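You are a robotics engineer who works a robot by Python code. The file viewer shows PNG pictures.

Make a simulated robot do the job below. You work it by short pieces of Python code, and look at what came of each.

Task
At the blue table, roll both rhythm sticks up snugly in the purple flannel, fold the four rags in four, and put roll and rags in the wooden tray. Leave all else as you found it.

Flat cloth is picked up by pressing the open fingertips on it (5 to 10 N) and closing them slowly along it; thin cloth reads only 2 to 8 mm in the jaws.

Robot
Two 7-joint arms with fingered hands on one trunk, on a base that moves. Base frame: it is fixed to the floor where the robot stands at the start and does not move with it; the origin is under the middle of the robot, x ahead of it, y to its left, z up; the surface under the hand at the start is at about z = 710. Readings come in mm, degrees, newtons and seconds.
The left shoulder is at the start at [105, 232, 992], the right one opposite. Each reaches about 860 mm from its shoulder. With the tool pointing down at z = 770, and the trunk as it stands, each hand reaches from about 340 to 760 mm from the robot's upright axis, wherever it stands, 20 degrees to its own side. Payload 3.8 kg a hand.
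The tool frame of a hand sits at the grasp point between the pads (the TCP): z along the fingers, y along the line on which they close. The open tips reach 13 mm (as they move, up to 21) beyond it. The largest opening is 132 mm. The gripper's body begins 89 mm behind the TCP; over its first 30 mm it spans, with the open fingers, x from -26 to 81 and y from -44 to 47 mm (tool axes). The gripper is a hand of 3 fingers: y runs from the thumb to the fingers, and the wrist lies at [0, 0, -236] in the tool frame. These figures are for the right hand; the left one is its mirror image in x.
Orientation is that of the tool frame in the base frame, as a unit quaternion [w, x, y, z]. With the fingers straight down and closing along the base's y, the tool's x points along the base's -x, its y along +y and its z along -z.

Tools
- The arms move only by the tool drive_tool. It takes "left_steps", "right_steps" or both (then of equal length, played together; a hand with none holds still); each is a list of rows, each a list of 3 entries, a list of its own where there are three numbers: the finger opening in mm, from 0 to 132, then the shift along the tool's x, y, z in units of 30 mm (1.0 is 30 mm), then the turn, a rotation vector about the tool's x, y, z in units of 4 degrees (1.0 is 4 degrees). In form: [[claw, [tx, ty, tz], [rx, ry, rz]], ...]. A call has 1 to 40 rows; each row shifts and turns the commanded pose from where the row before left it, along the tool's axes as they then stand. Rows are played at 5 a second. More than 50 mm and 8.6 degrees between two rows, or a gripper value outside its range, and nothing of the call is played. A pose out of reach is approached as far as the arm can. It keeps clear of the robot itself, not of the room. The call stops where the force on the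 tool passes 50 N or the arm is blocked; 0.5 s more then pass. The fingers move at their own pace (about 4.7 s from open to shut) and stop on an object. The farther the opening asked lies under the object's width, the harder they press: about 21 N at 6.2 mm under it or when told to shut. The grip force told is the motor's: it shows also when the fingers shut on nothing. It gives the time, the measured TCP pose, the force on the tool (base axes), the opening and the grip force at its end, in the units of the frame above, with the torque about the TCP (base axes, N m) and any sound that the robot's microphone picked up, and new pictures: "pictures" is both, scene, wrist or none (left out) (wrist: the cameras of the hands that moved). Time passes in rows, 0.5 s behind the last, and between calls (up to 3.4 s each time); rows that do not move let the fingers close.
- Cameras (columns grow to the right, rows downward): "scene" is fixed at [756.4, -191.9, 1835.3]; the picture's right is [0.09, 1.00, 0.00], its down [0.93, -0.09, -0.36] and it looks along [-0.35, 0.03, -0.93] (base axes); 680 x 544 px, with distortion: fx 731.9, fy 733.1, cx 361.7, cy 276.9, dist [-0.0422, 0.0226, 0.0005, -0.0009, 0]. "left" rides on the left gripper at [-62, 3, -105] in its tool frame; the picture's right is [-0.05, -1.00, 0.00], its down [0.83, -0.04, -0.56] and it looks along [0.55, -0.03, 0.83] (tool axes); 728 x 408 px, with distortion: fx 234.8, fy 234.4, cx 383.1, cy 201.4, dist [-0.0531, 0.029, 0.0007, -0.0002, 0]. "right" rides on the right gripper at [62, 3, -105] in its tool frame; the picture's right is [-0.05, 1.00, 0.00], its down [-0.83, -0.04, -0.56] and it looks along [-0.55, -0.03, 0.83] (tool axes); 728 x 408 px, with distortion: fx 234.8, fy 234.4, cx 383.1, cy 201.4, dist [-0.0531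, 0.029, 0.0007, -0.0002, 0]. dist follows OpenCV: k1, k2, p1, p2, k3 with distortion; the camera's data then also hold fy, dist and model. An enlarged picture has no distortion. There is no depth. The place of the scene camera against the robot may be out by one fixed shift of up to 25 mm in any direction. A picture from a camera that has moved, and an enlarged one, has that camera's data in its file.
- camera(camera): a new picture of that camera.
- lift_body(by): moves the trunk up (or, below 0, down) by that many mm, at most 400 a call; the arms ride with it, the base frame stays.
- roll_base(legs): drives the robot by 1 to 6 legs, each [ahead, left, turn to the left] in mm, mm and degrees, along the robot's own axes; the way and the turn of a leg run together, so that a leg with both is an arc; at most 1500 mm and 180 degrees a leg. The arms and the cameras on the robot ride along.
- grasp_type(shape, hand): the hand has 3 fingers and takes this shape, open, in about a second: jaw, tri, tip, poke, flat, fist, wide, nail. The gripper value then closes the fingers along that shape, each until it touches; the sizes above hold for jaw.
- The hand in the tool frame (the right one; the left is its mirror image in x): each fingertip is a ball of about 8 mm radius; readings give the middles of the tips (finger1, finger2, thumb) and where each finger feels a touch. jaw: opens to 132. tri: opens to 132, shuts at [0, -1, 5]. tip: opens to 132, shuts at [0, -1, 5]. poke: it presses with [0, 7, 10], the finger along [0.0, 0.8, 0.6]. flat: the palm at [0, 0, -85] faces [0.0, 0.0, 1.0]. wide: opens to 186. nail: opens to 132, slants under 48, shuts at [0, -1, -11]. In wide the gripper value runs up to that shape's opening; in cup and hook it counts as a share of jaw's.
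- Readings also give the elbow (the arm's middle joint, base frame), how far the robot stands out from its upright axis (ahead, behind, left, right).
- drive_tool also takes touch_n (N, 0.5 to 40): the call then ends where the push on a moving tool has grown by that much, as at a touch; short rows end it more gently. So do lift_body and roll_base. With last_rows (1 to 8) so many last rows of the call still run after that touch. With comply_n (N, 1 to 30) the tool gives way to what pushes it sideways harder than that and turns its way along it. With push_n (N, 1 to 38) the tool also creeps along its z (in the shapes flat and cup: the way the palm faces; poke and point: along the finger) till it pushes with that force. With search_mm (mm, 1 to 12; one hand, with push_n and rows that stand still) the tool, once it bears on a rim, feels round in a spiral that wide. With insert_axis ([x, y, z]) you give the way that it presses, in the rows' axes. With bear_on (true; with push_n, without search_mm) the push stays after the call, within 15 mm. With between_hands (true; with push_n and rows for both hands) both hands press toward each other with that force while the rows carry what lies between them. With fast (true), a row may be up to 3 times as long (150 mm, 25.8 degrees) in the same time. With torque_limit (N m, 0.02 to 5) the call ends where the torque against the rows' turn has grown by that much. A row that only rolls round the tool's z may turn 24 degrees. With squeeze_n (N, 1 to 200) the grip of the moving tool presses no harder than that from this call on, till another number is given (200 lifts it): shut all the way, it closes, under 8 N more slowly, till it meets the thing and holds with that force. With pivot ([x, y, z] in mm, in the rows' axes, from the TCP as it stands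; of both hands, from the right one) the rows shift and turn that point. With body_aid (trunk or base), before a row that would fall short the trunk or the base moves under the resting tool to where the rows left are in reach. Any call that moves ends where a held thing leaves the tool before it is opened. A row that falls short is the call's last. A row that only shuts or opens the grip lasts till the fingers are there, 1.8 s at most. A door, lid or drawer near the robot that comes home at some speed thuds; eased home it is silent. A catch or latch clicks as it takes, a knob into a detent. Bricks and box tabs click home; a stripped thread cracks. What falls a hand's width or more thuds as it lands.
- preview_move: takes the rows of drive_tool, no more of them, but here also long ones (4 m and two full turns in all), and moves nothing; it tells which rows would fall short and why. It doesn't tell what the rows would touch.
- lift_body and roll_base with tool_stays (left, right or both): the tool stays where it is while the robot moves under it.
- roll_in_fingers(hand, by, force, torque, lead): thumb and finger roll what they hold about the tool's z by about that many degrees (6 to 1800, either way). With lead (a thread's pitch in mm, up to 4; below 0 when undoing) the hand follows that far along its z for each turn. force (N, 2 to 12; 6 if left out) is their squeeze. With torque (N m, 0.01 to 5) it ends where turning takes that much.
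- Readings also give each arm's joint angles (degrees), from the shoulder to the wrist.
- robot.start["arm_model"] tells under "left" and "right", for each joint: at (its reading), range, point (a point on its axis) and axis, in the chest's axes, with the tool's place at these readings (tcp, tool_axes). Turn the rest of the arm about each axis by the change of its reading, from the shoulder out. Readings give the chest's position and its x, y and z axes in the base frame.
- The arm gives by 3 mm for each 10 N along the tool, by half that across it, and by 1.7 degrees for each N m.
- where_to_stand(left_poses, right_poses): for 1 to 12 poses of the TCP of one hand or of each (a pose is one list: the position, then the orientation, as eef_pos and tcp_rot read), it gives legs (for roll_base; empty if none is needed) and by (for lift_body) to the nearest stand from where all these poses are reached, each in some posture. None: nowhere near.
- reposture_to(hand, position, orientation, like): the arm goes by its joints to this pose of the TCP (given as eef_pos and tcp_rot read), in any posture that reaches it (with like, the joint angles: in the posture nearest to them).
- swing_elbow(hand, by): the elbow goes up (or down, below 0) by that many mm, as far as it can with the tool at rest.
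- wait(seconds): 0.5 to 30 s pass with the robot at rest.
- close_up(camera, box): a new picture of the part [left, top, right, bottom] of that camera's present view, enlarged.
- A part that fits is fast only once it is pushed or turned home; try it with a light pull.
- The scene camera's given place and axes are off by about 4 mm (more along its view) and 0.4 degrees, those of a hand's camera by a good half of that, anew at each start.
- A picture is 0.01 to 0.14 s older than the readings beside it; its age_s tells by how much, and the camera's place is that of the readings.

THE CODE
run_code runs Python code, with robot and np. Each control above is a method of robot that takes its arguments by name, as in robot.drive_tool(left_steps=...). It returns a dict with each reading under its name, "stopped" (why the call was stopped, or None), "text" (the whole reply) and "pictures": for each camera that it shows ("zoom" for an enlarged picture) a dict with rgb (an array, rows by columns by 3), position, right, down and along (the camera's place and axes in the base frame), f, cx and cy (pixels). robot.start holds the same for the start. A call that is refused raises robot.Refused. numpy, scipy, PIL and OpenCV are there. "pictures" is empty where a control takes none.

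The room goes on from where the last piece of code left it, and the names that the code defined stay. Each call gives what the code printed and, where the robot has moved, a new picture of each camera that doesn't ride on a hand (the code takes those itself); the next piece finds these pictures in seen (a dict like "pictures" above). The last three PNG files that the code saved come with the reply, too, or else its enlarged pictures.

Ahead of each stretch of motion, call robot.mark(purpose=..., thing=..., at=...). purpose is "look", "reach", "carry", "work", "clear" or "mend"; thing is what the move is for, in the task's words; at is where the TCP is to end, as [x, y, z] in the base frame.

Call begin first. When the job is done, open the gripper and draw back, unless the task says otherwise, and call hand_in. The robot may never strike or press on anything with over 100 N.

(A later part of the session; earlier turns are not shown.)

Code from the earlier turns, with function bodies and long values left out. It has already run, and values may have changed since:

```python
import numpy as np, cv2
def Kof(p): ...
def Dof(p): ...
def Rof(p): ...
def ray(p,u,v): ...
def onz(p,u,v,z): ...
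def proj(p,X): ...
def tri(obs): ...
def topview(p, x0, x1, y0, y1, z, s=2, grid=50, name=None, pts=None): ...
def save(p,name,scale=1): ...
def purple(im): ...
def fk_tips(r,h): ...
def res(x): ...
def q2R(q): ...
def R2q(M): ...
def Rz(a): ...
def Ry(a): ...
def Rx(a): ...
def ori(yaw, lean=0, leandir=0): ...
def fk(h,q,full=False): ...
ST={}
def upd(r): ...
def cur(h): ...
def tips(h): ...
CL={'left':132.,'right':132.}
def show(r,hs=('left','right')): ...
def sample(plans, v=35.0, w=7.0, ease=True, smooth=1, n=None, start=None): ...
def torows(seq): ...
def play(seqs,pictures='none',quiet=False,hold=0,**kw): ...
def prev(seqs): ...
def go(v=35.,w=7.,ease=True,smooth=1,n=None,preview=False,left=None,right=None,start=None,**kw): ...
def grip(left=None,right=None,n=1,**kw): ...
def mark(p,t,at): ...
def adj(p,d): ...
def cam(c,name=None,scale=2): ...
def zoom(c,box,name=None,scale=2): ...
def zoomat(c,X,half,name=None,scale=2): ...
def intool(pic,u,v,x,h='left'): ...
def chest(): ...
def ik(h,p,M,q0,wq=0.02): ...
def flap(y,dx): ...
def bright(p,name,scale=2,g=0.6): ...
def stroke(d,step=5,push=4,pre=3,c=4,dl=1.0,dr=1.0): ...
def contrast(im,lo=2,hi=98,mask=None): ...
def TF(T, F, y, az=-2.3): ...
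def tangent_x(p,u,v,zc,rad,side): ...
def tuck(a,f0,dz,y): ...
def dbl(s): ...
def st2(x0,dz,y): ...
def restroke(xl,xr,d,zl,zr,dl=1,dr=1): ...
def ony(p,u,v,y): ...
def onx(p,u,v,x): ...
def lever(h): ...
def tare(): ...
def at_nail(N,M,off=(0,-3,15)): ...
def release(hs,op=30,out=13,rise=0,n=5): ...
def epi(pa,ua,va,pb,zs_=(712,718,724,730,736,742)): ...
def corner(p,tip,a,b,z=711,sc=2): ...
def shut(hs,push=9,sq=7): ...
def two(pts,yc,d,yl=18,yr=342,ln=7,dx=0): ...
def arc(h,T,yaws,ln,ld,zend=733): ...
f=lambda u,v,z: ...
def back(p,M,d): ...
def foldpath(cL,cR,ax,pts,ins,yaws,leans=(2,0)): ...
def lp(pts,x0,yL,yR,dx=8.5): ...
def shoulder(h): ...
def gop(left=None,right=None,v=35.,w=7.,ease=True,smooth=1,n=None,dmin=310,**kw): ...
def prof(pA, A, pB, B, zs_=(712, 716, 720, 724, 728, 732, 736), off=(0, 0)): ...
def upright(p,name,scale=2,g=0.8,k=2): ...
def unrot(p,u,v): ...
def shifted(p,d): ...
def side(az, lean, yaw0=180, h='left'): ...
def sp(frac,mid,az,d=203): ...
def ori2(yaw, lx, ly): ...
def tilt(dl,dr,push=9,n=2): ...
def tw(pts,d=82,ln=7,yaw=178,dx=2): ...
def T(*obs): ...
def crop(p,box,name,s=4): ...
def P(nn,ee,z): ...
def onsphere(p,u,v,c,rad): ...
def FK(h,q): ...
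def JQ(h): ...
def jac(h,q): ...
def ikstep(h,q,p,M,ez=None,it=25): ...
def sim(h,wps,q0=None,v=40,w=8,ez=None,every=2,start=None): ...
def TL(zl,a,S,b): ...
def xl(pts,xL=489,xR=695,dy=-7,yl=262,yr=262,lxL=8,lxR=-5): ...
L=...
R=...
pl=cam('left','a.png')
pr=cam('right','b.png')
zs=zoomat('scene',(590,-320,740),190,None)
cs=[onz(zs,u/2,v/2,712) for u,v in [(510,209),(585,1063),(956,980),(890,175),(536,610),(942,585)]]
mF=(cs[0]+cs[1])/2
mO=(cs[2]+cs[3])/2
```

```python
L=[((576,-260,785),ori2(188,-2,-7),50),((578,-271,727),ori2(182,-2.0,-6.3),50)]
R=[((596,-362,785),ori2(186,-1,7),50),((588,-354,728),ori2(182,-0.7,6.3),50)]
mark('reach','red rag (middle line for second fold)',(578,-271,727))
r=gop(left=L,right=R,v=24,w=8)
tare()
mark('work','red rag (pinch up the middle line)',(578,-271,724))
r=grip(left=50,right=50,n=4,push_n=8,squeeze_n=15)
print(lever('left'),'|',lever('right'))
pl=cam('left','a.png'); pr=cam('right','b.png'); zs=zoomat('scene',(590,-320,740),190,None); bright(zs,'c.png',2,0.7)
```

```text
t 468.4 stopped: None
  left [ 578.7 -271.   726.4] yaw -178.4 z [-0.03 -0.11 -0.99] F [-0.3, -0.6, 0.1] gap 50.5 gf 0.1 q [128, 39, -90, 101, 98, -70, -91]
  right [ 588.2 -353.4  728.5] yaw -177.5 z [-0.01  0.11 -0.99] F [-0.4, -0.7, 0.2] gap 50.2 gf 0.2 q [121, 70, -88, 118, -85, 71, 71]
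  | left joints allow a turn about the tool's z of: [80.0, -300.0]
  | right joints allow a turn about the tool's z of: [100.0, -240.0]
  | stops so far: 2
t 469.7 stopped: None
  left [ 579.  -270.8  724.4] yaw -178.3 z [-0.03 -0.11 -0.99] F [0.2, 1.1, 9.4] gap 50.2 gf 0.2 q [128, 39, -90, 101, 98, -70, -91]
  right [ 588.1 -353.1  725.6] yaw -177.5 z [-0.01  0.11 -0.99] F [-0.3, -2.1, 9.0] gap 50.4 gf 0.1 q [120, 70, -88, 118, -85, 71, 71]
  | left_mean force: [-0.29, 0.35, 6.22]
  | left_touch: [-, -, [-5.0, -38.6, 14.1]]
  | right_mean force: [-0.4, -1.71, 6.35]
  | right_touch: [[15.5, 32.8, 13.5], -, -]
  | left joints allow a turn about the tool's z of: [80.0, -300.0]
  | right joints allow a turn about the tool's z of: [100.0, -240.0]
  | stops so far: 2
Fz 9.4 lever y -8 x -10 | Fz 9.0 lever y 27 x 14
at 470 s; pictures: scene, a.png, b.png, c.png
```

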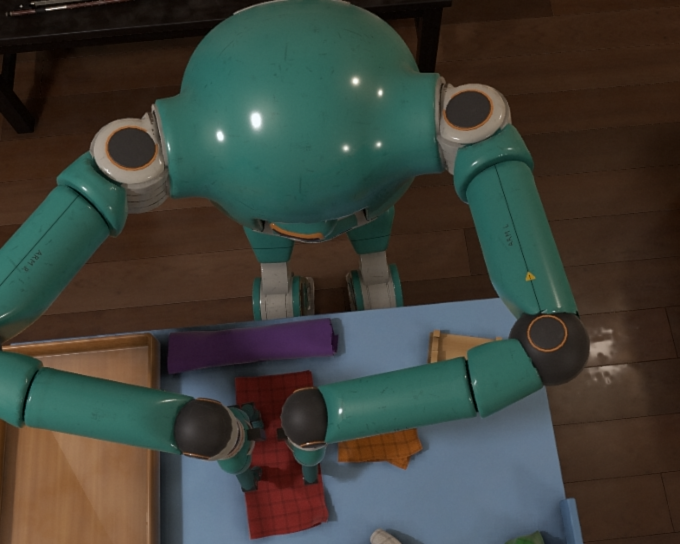

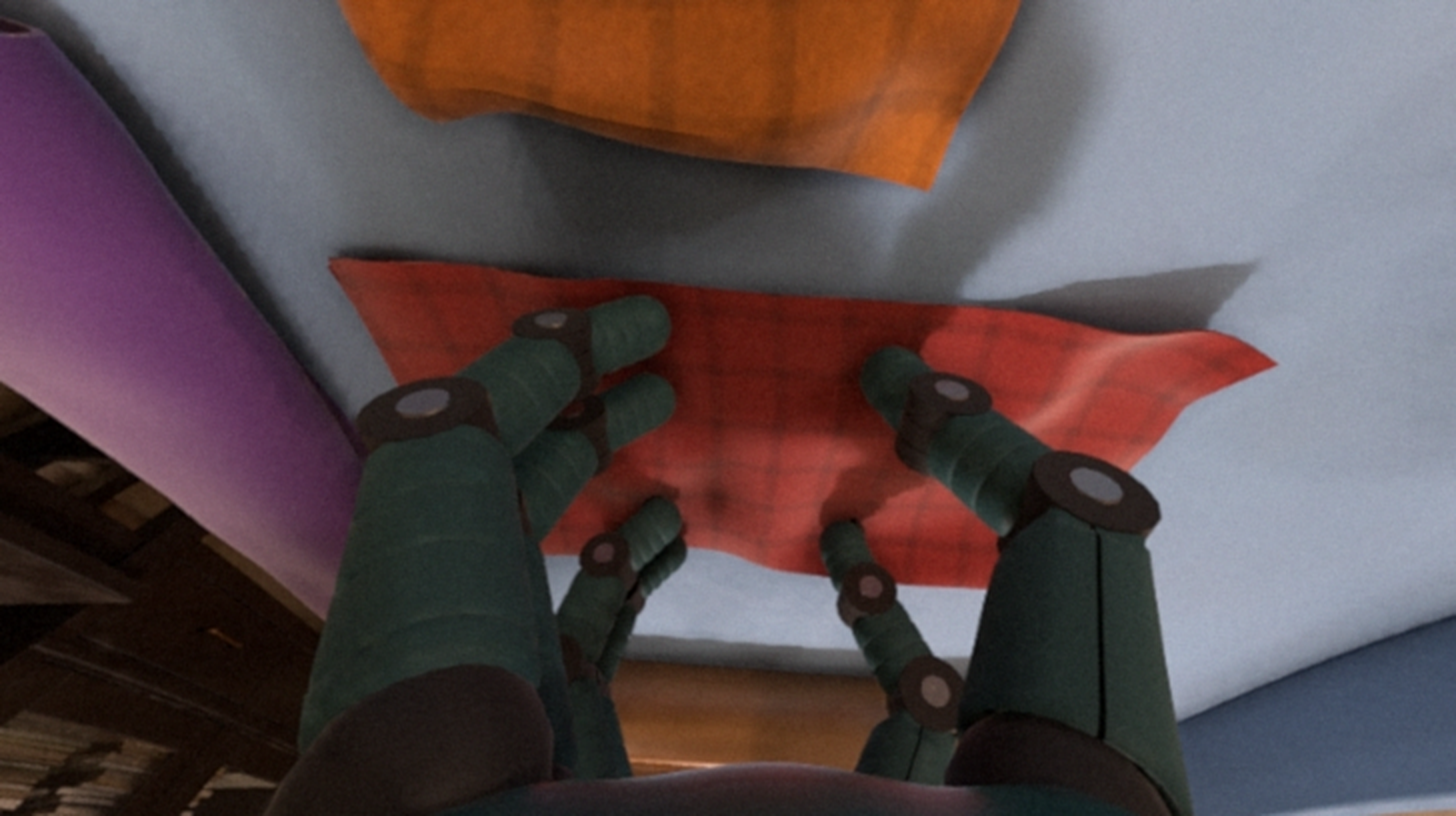

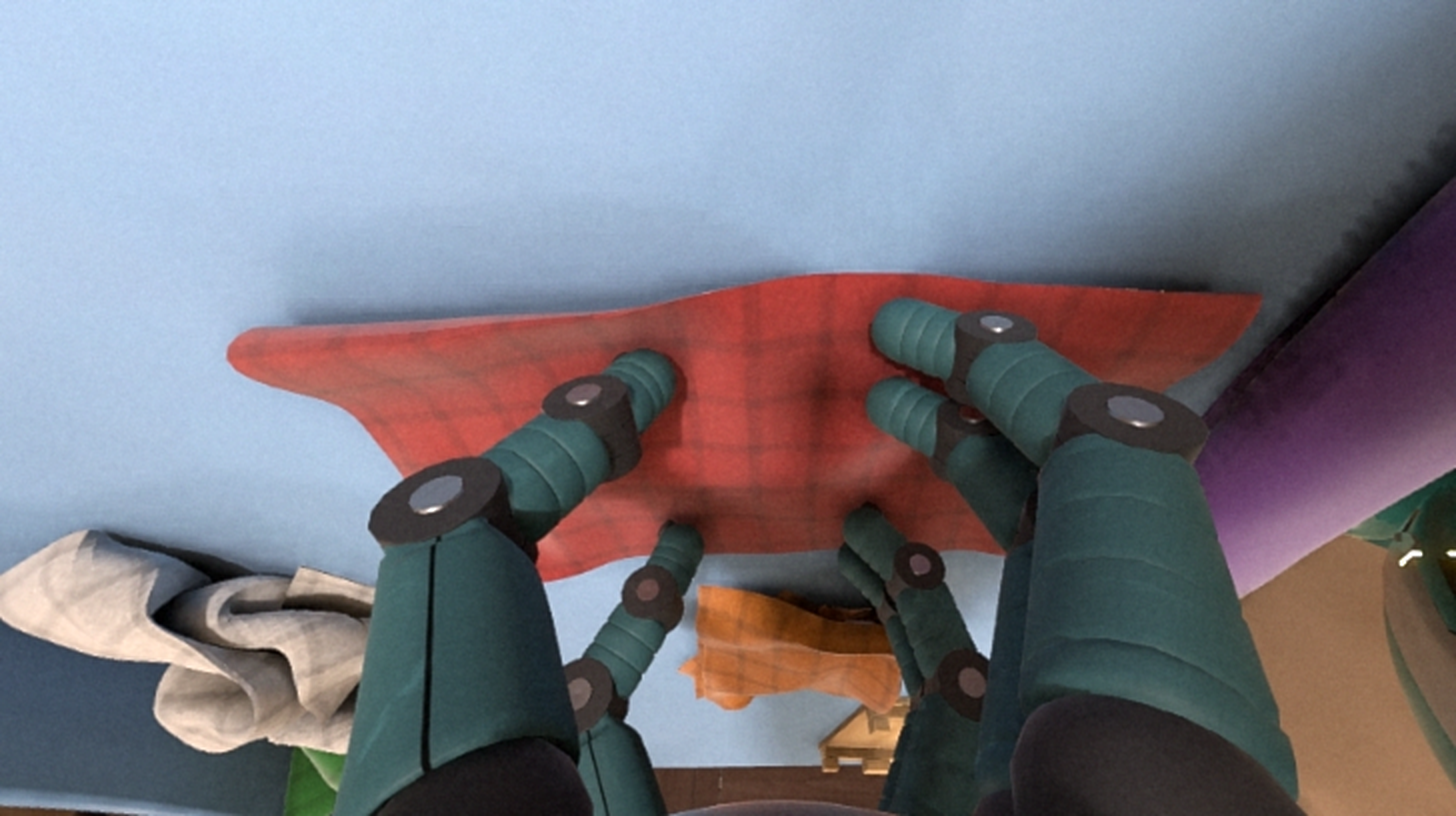

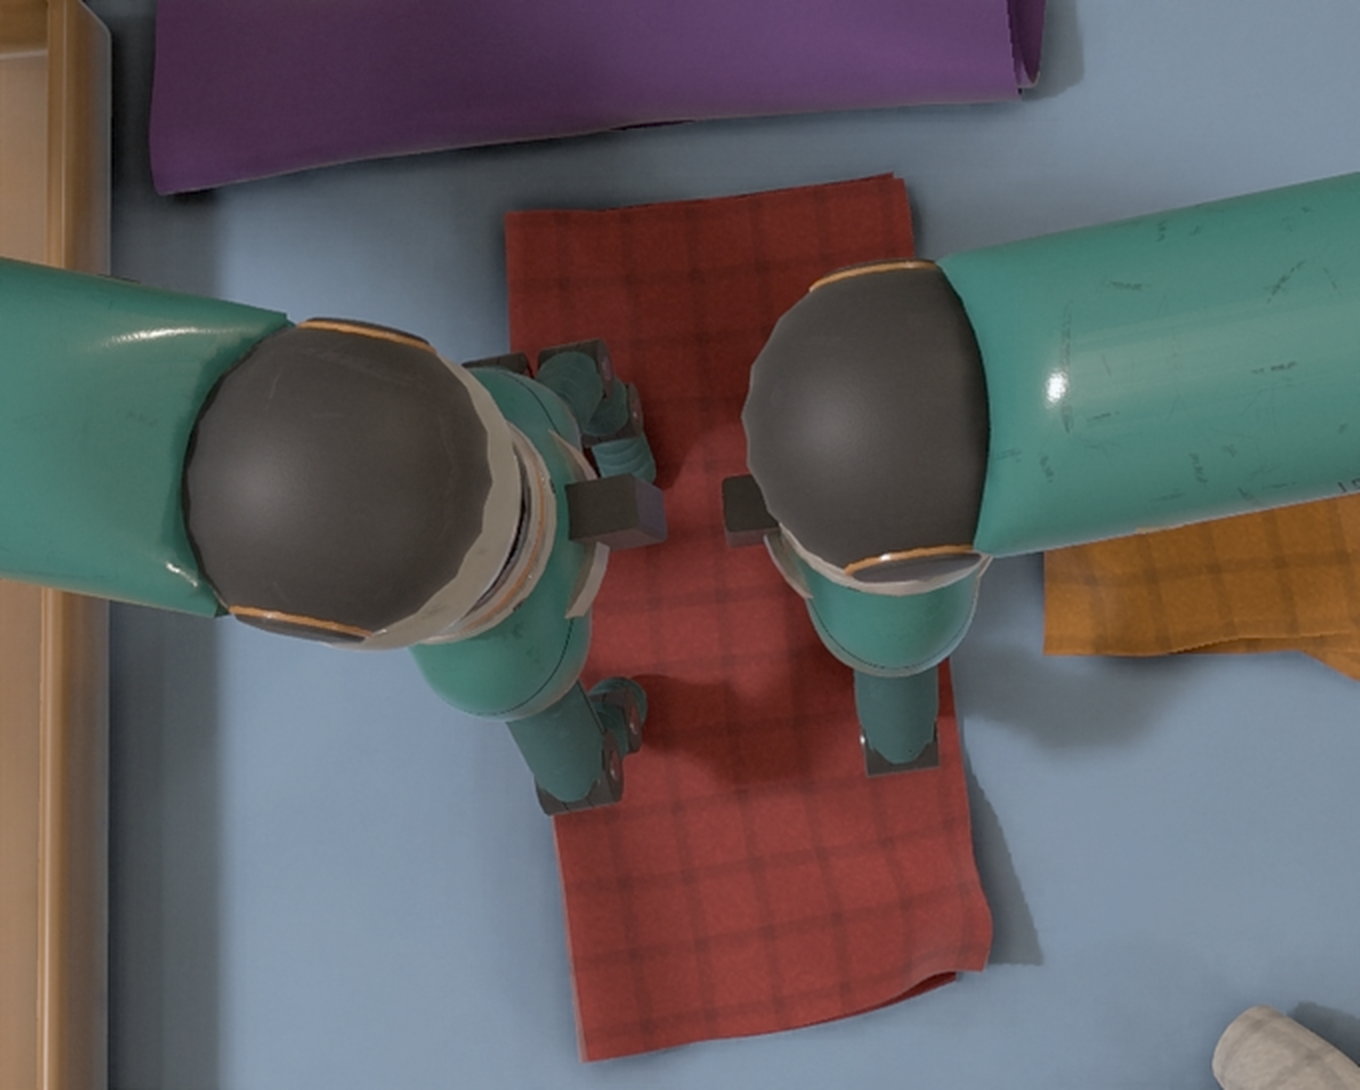

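```python
z3=[0,0,0]
r=upd(robot.drive_tool(left_steps=[[50,z3,z3],[50,z3,z3],[0,z3,z3],[0,z3,z3]],right_steps=[[50,z3,[-0.6/4,0,0]],[50,z3,z3],[0,z3,z3],[0,z3,z3]],push_n=7,squeeze_n=15)); CL['left']=CL['right']=0; show(r)
print(np.array(ST['left_fingertips']).round(1).tolist(),np.array(ST['right_fingertips']).round(1).tolist())
zl1=zoomat('left',cur('left')[0]+[0,10,-5],70); bright(zl1,'a.png',2,0.8)
zr1=zoomat('right',cur('right')[0]+[0,-10,-5],70); bright(zr1,'b.png',2,0.9)
zs=zoomat('scene',(590,-320,740),190,None); bright(zs,'c.png',2,0.7)
```

```text
t 473.4 stopped: None
  left [ 578.3 -272.6  724.5] yaw -178.5 z [-0.03 -0.11 -0.99] F [-0.8, -1.1, 7.7] gap 2.4 gf 14.7 q [128, 39, -90, 101, 98, -70, -91]
  right [ 587.8 -352.2  726.3] yaw -178.0 z [-0.02  0.11 -0.99] F [-1.2, 0.2, 5.2] gap 0.0 gf 14.7 q [120, 70, -88, 118, -84, 71, 71]
  | left_mean force: [-0.62, -0.62, 6.98]
  | right_mean force: [-1.77, -0.83, 7.04]
  | right_touch: [[16.8, 7.2, 14.0], -, -]
  | left joints allow a turn about the tool's z of: [80.0, -300.0]
  | right joints allow a turn about the tool's z of: [100.0, -240.0]
  | stops so far: 2
[[-12.1, 11.8, 4.2], [11.8, 9.7, 4.9], [-0.5, -8.0, 4.1]] [[12.0, 7.7, 5.6], [-11.8, 7.0, 5.8], [0.3, -8.9, 4.3]]
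at 473 s; pictures: scene, a.png, b.png, c.png
```

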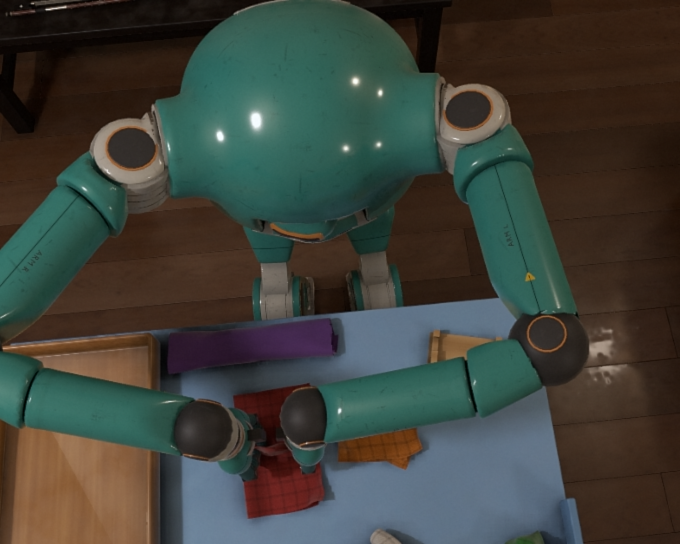

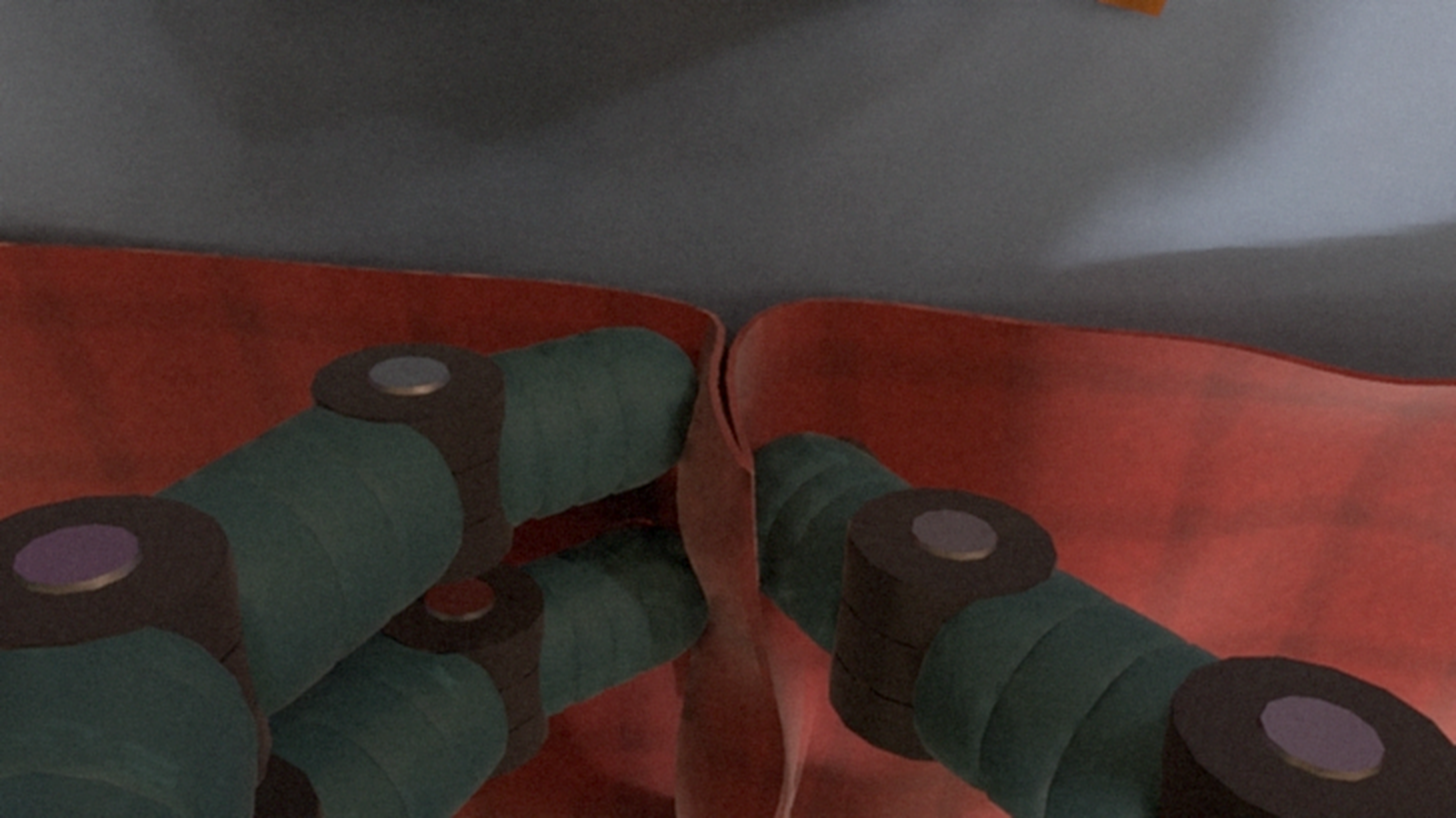

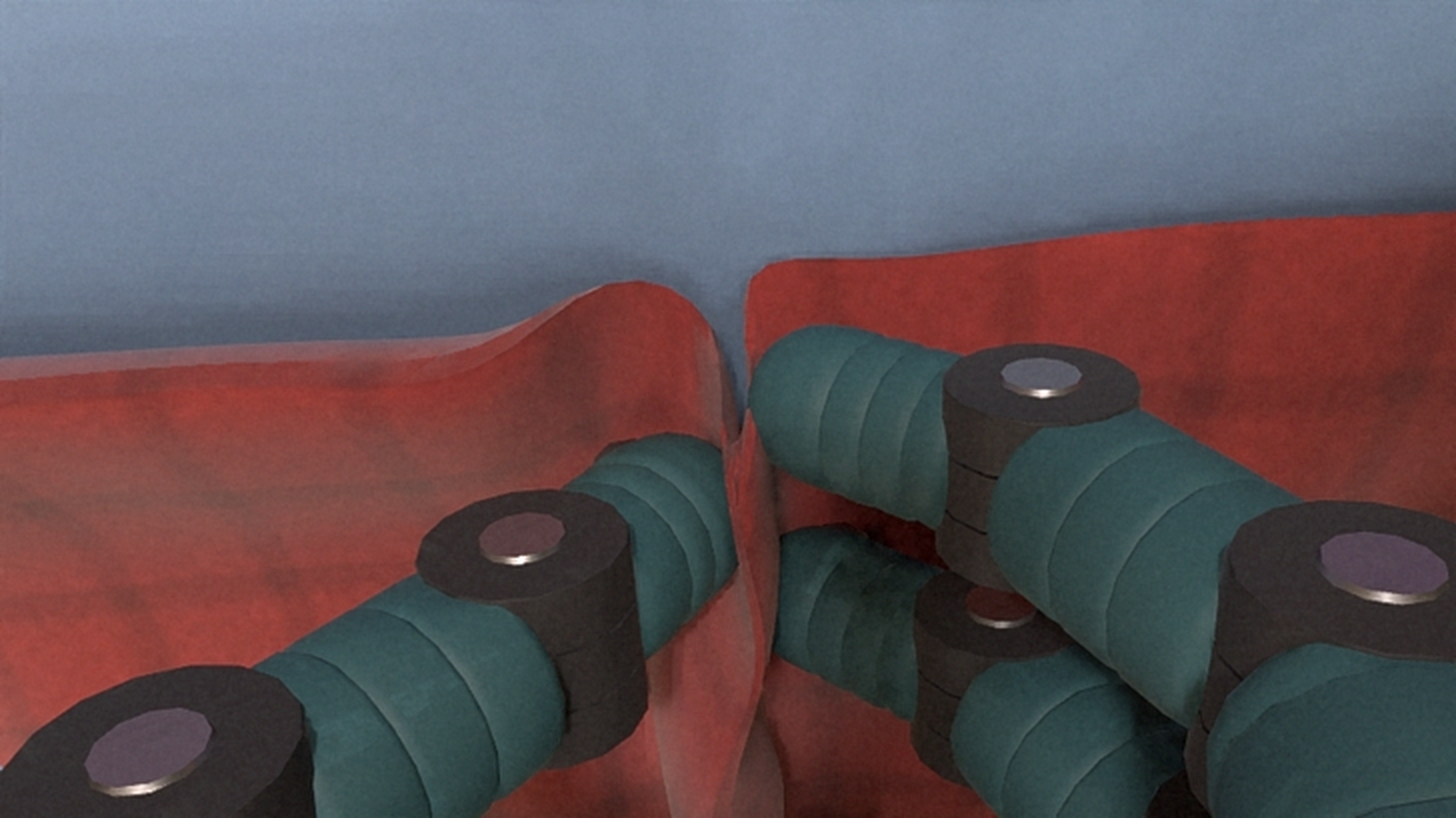

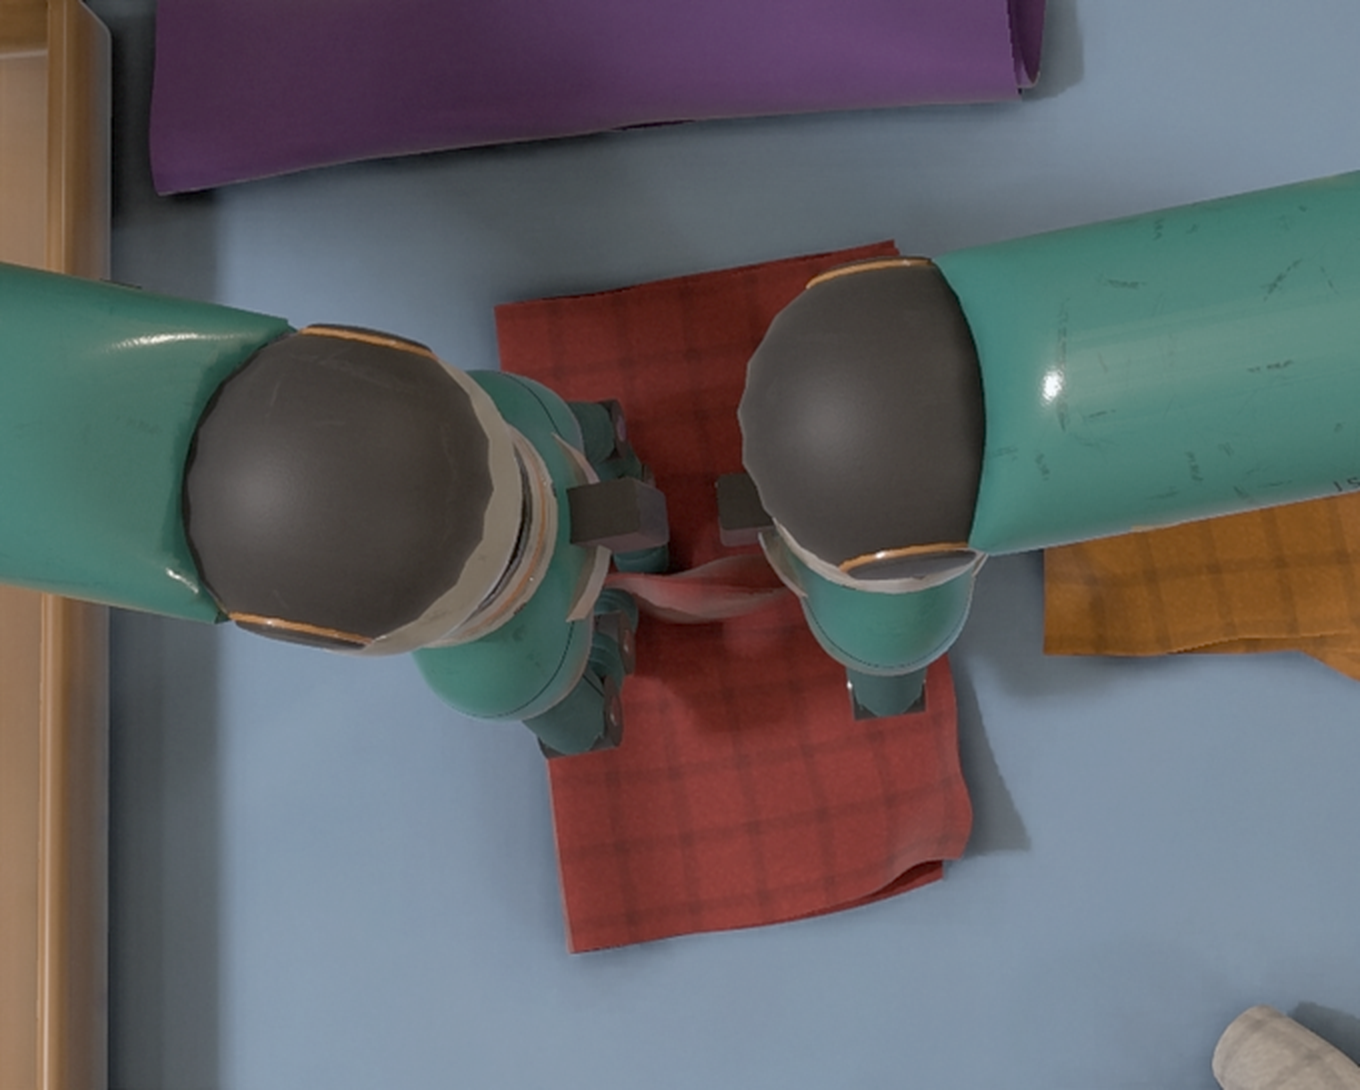

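```python
def tw(pts,d=80,ln=6.5,yaw=182,dx=9):
    return dict(left=[((x-dx/2,y+d/2,z),ori2(yaw,lx,-ln),0,v) for x,y,z,lx,v in pts],right=[((x+dx/2,y-d/2,z+1),ori2(yaw,lx,ln),0,v) for x,y,z,lx,v in pts])
mark('work','red rag (second fold)',(700,18,840))
a=tw([(583,-312.5,745,-1,10),(584,-312,835,0,20),(600,-270,865,2,26)],d=79.5)
b=tw([(660,-100,865,16,32),(705,-22,840,30,22)],d=76,yaw=180,dx=5)
r=gop(left=a['left']+b['left'],right=a['right']+b['right'],w=6); print(ST['left_elbow'],ST['right_elbow'])
pl=cam('left'); bright(pl,'a.png',2,0.8); pr=cam('right','b.png'); zs=zoomat('scene',(660,-30,780),150,None); bright(zs,'c.png',2,0.7)
```

```text
t 477.9 stopped: None
  left [702.4  17.2 837.6] yaw -178.5 z [ 0.5  -0.1  -0.86] F [-0.5, -0.7, 0.0] gap 2.0 gf 14.5 q [125, 90, -85, 120, 78, -64, -116]
  right [707.3 -59.7 838.3] yaw 178.6 z [ 0.5   0.1  -0.86] F [-0.3, -0.4, 0.0] gap 0.0 gf 7.1 q [141, 21, -90, 77, -101, 73, 90]
  | left joints allow a turn about the tool's z of: [50.0, -290.0]
  | right joints allow a turn about the tool's z of: [80.0, -260.0]
  | stops so far: 2
  err left [-0.1  1.2 -2.4] 0.3
  err right [-0.2  0.3 -2.7] 0.3
[399.9, 274.1, 1065.0] [529.0, -372.9, 1079.0]
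at 479 s; pictures: scene, a.png, b.png, c.png
```

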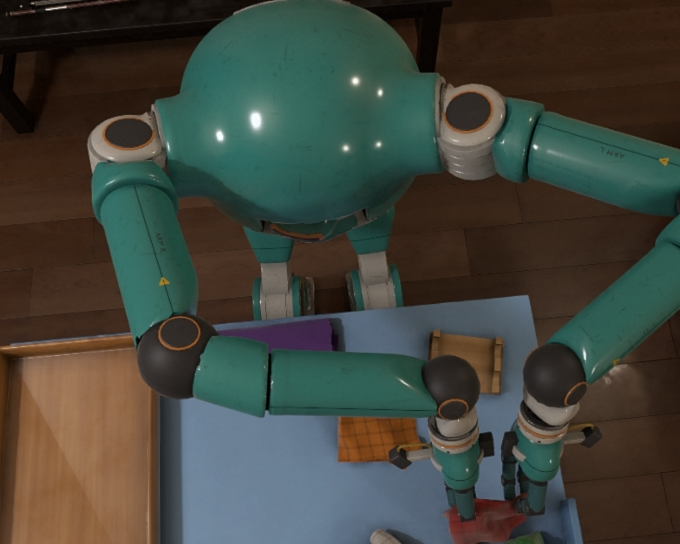

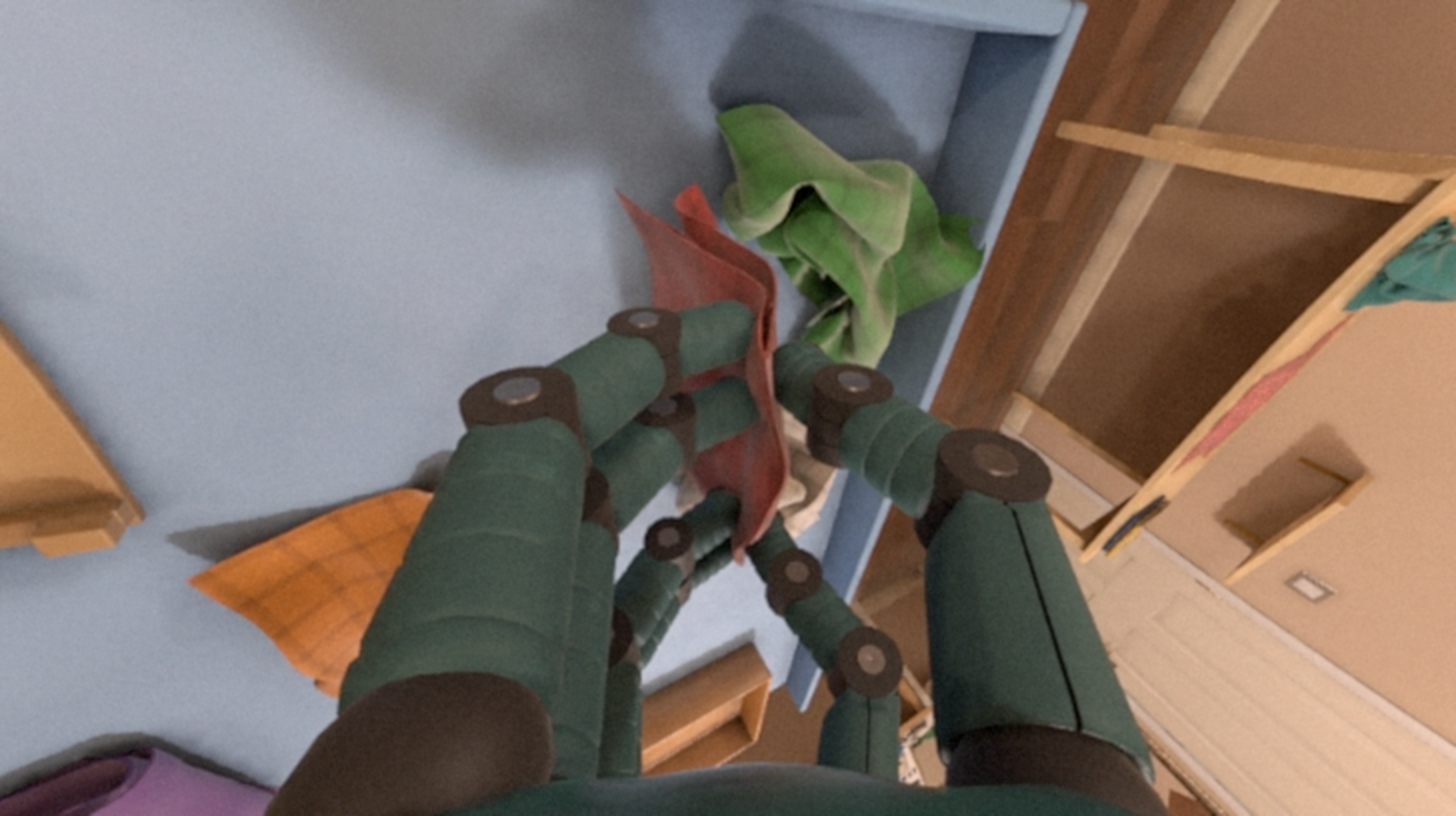

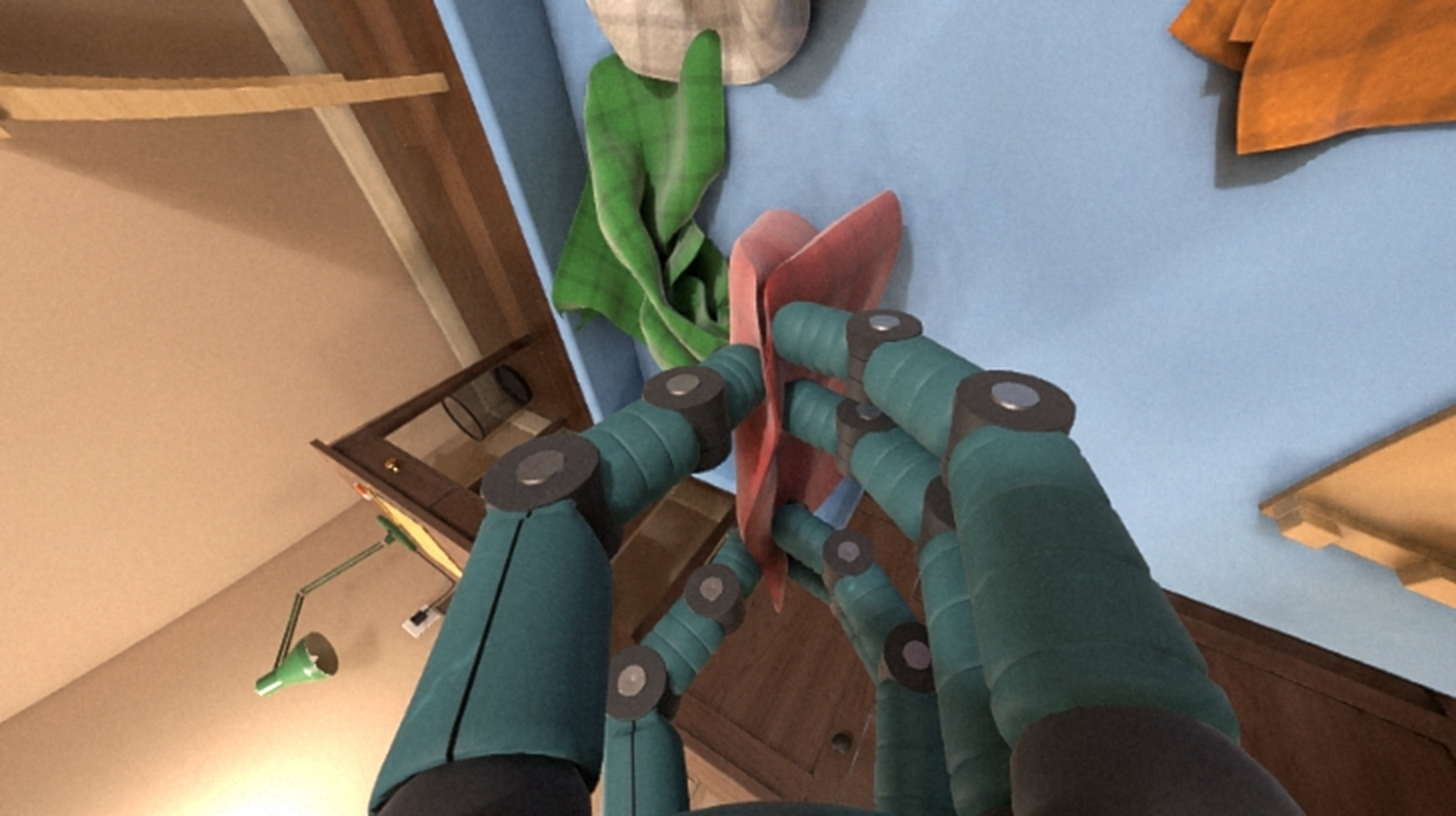

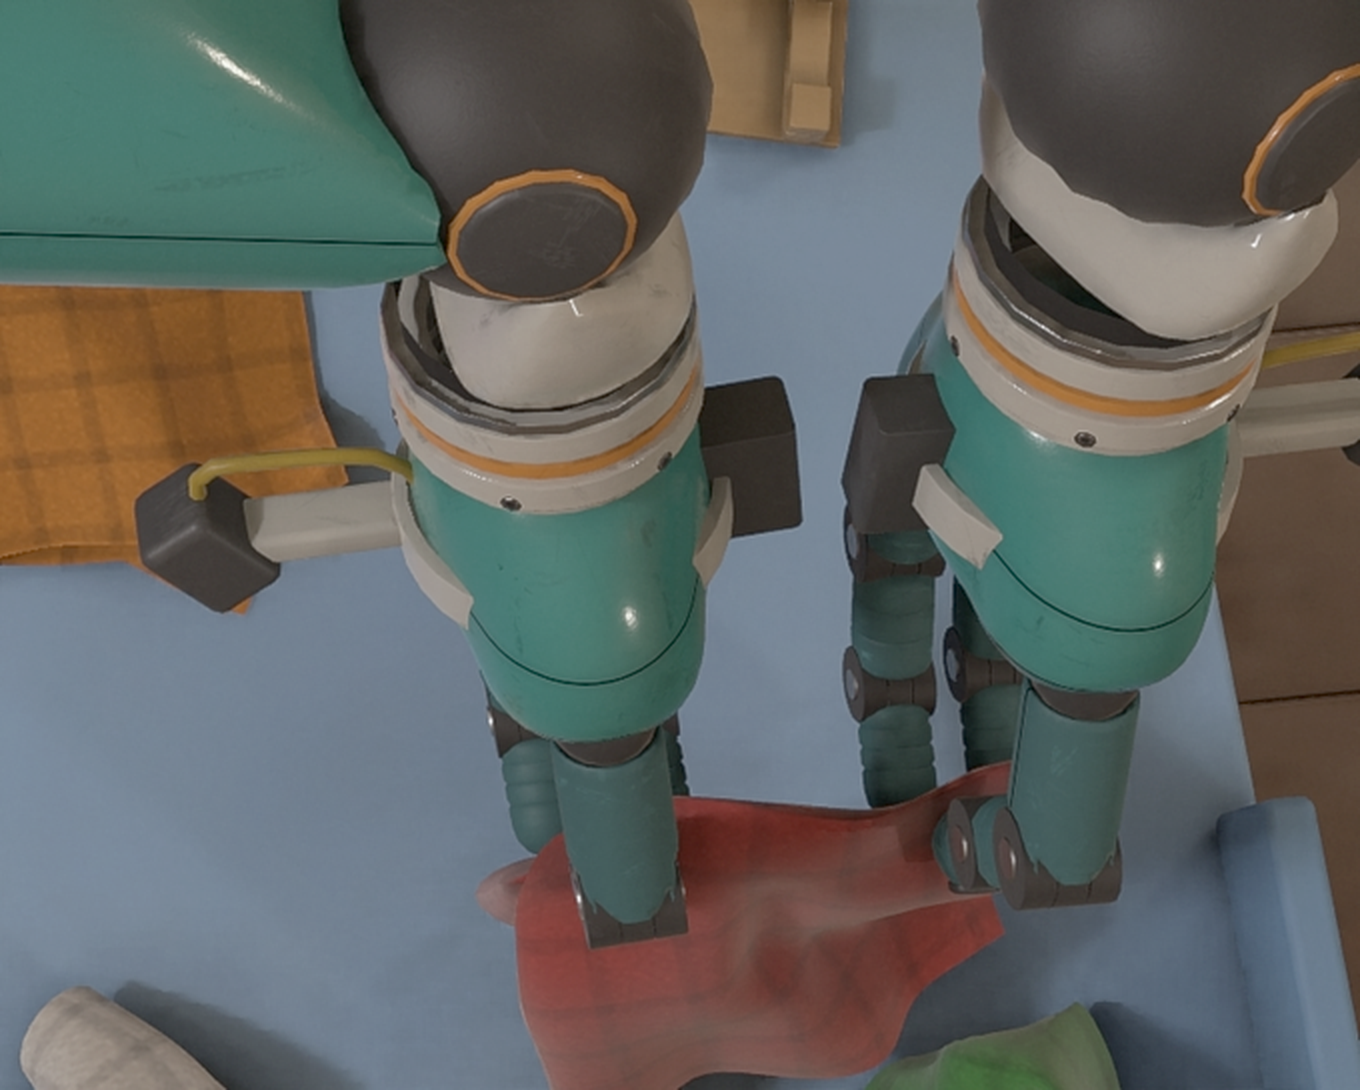

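```python
P_g3=pl;P_g4=pr
mark('work','red rag (second fold, lay it down)',(590,17,733))
r=gop(**tw([(692,-22,812,29,14),(656,-22,786,25,16),(615,-22,754,18,16),(593,-22,733,12,12)],d=78,yaw=180,dx=5),w=6); print(ST['left_elbow'],ST['right_elbow'])
pl=cam('left'); bright(pl,'a.png',2,0.8); pr=cam('right','b.png'); zs=zoomat('scene',(630,-30,730),130,None); bright(zs,'c.png',2,0.7)
```

```text
t 481.6 stopped: None
  left [590.3  16.9 733.5] yaw -179.2 z [ 0.21 -0.11 -0.97] F [-0.1, -1.0, 0.5] gap 1.9 gf 14.6 q [118, 92, -91, 130, 83, -63, -113]
  right [595.2 -61.2 733.8] yaw 179.2 z [ 0.2   0.12 -0.97] F [0.1, -0.6, 0.6] gap 0.0 gf 7.0 q [132, 20, -90, 88, -94, 71, 98]
  | left joints allow a turn about the tool's z of: [60.0, -280.0]
  | right joints allow a turn about the tool's z of: [70.0, -270.0]
  | stops so far: 2
[388.2, 286.1, 1046.1] [541.0, -379.9, 1027.9]
at 482 s; pictures: scene, a.png, b.png, c.png
```

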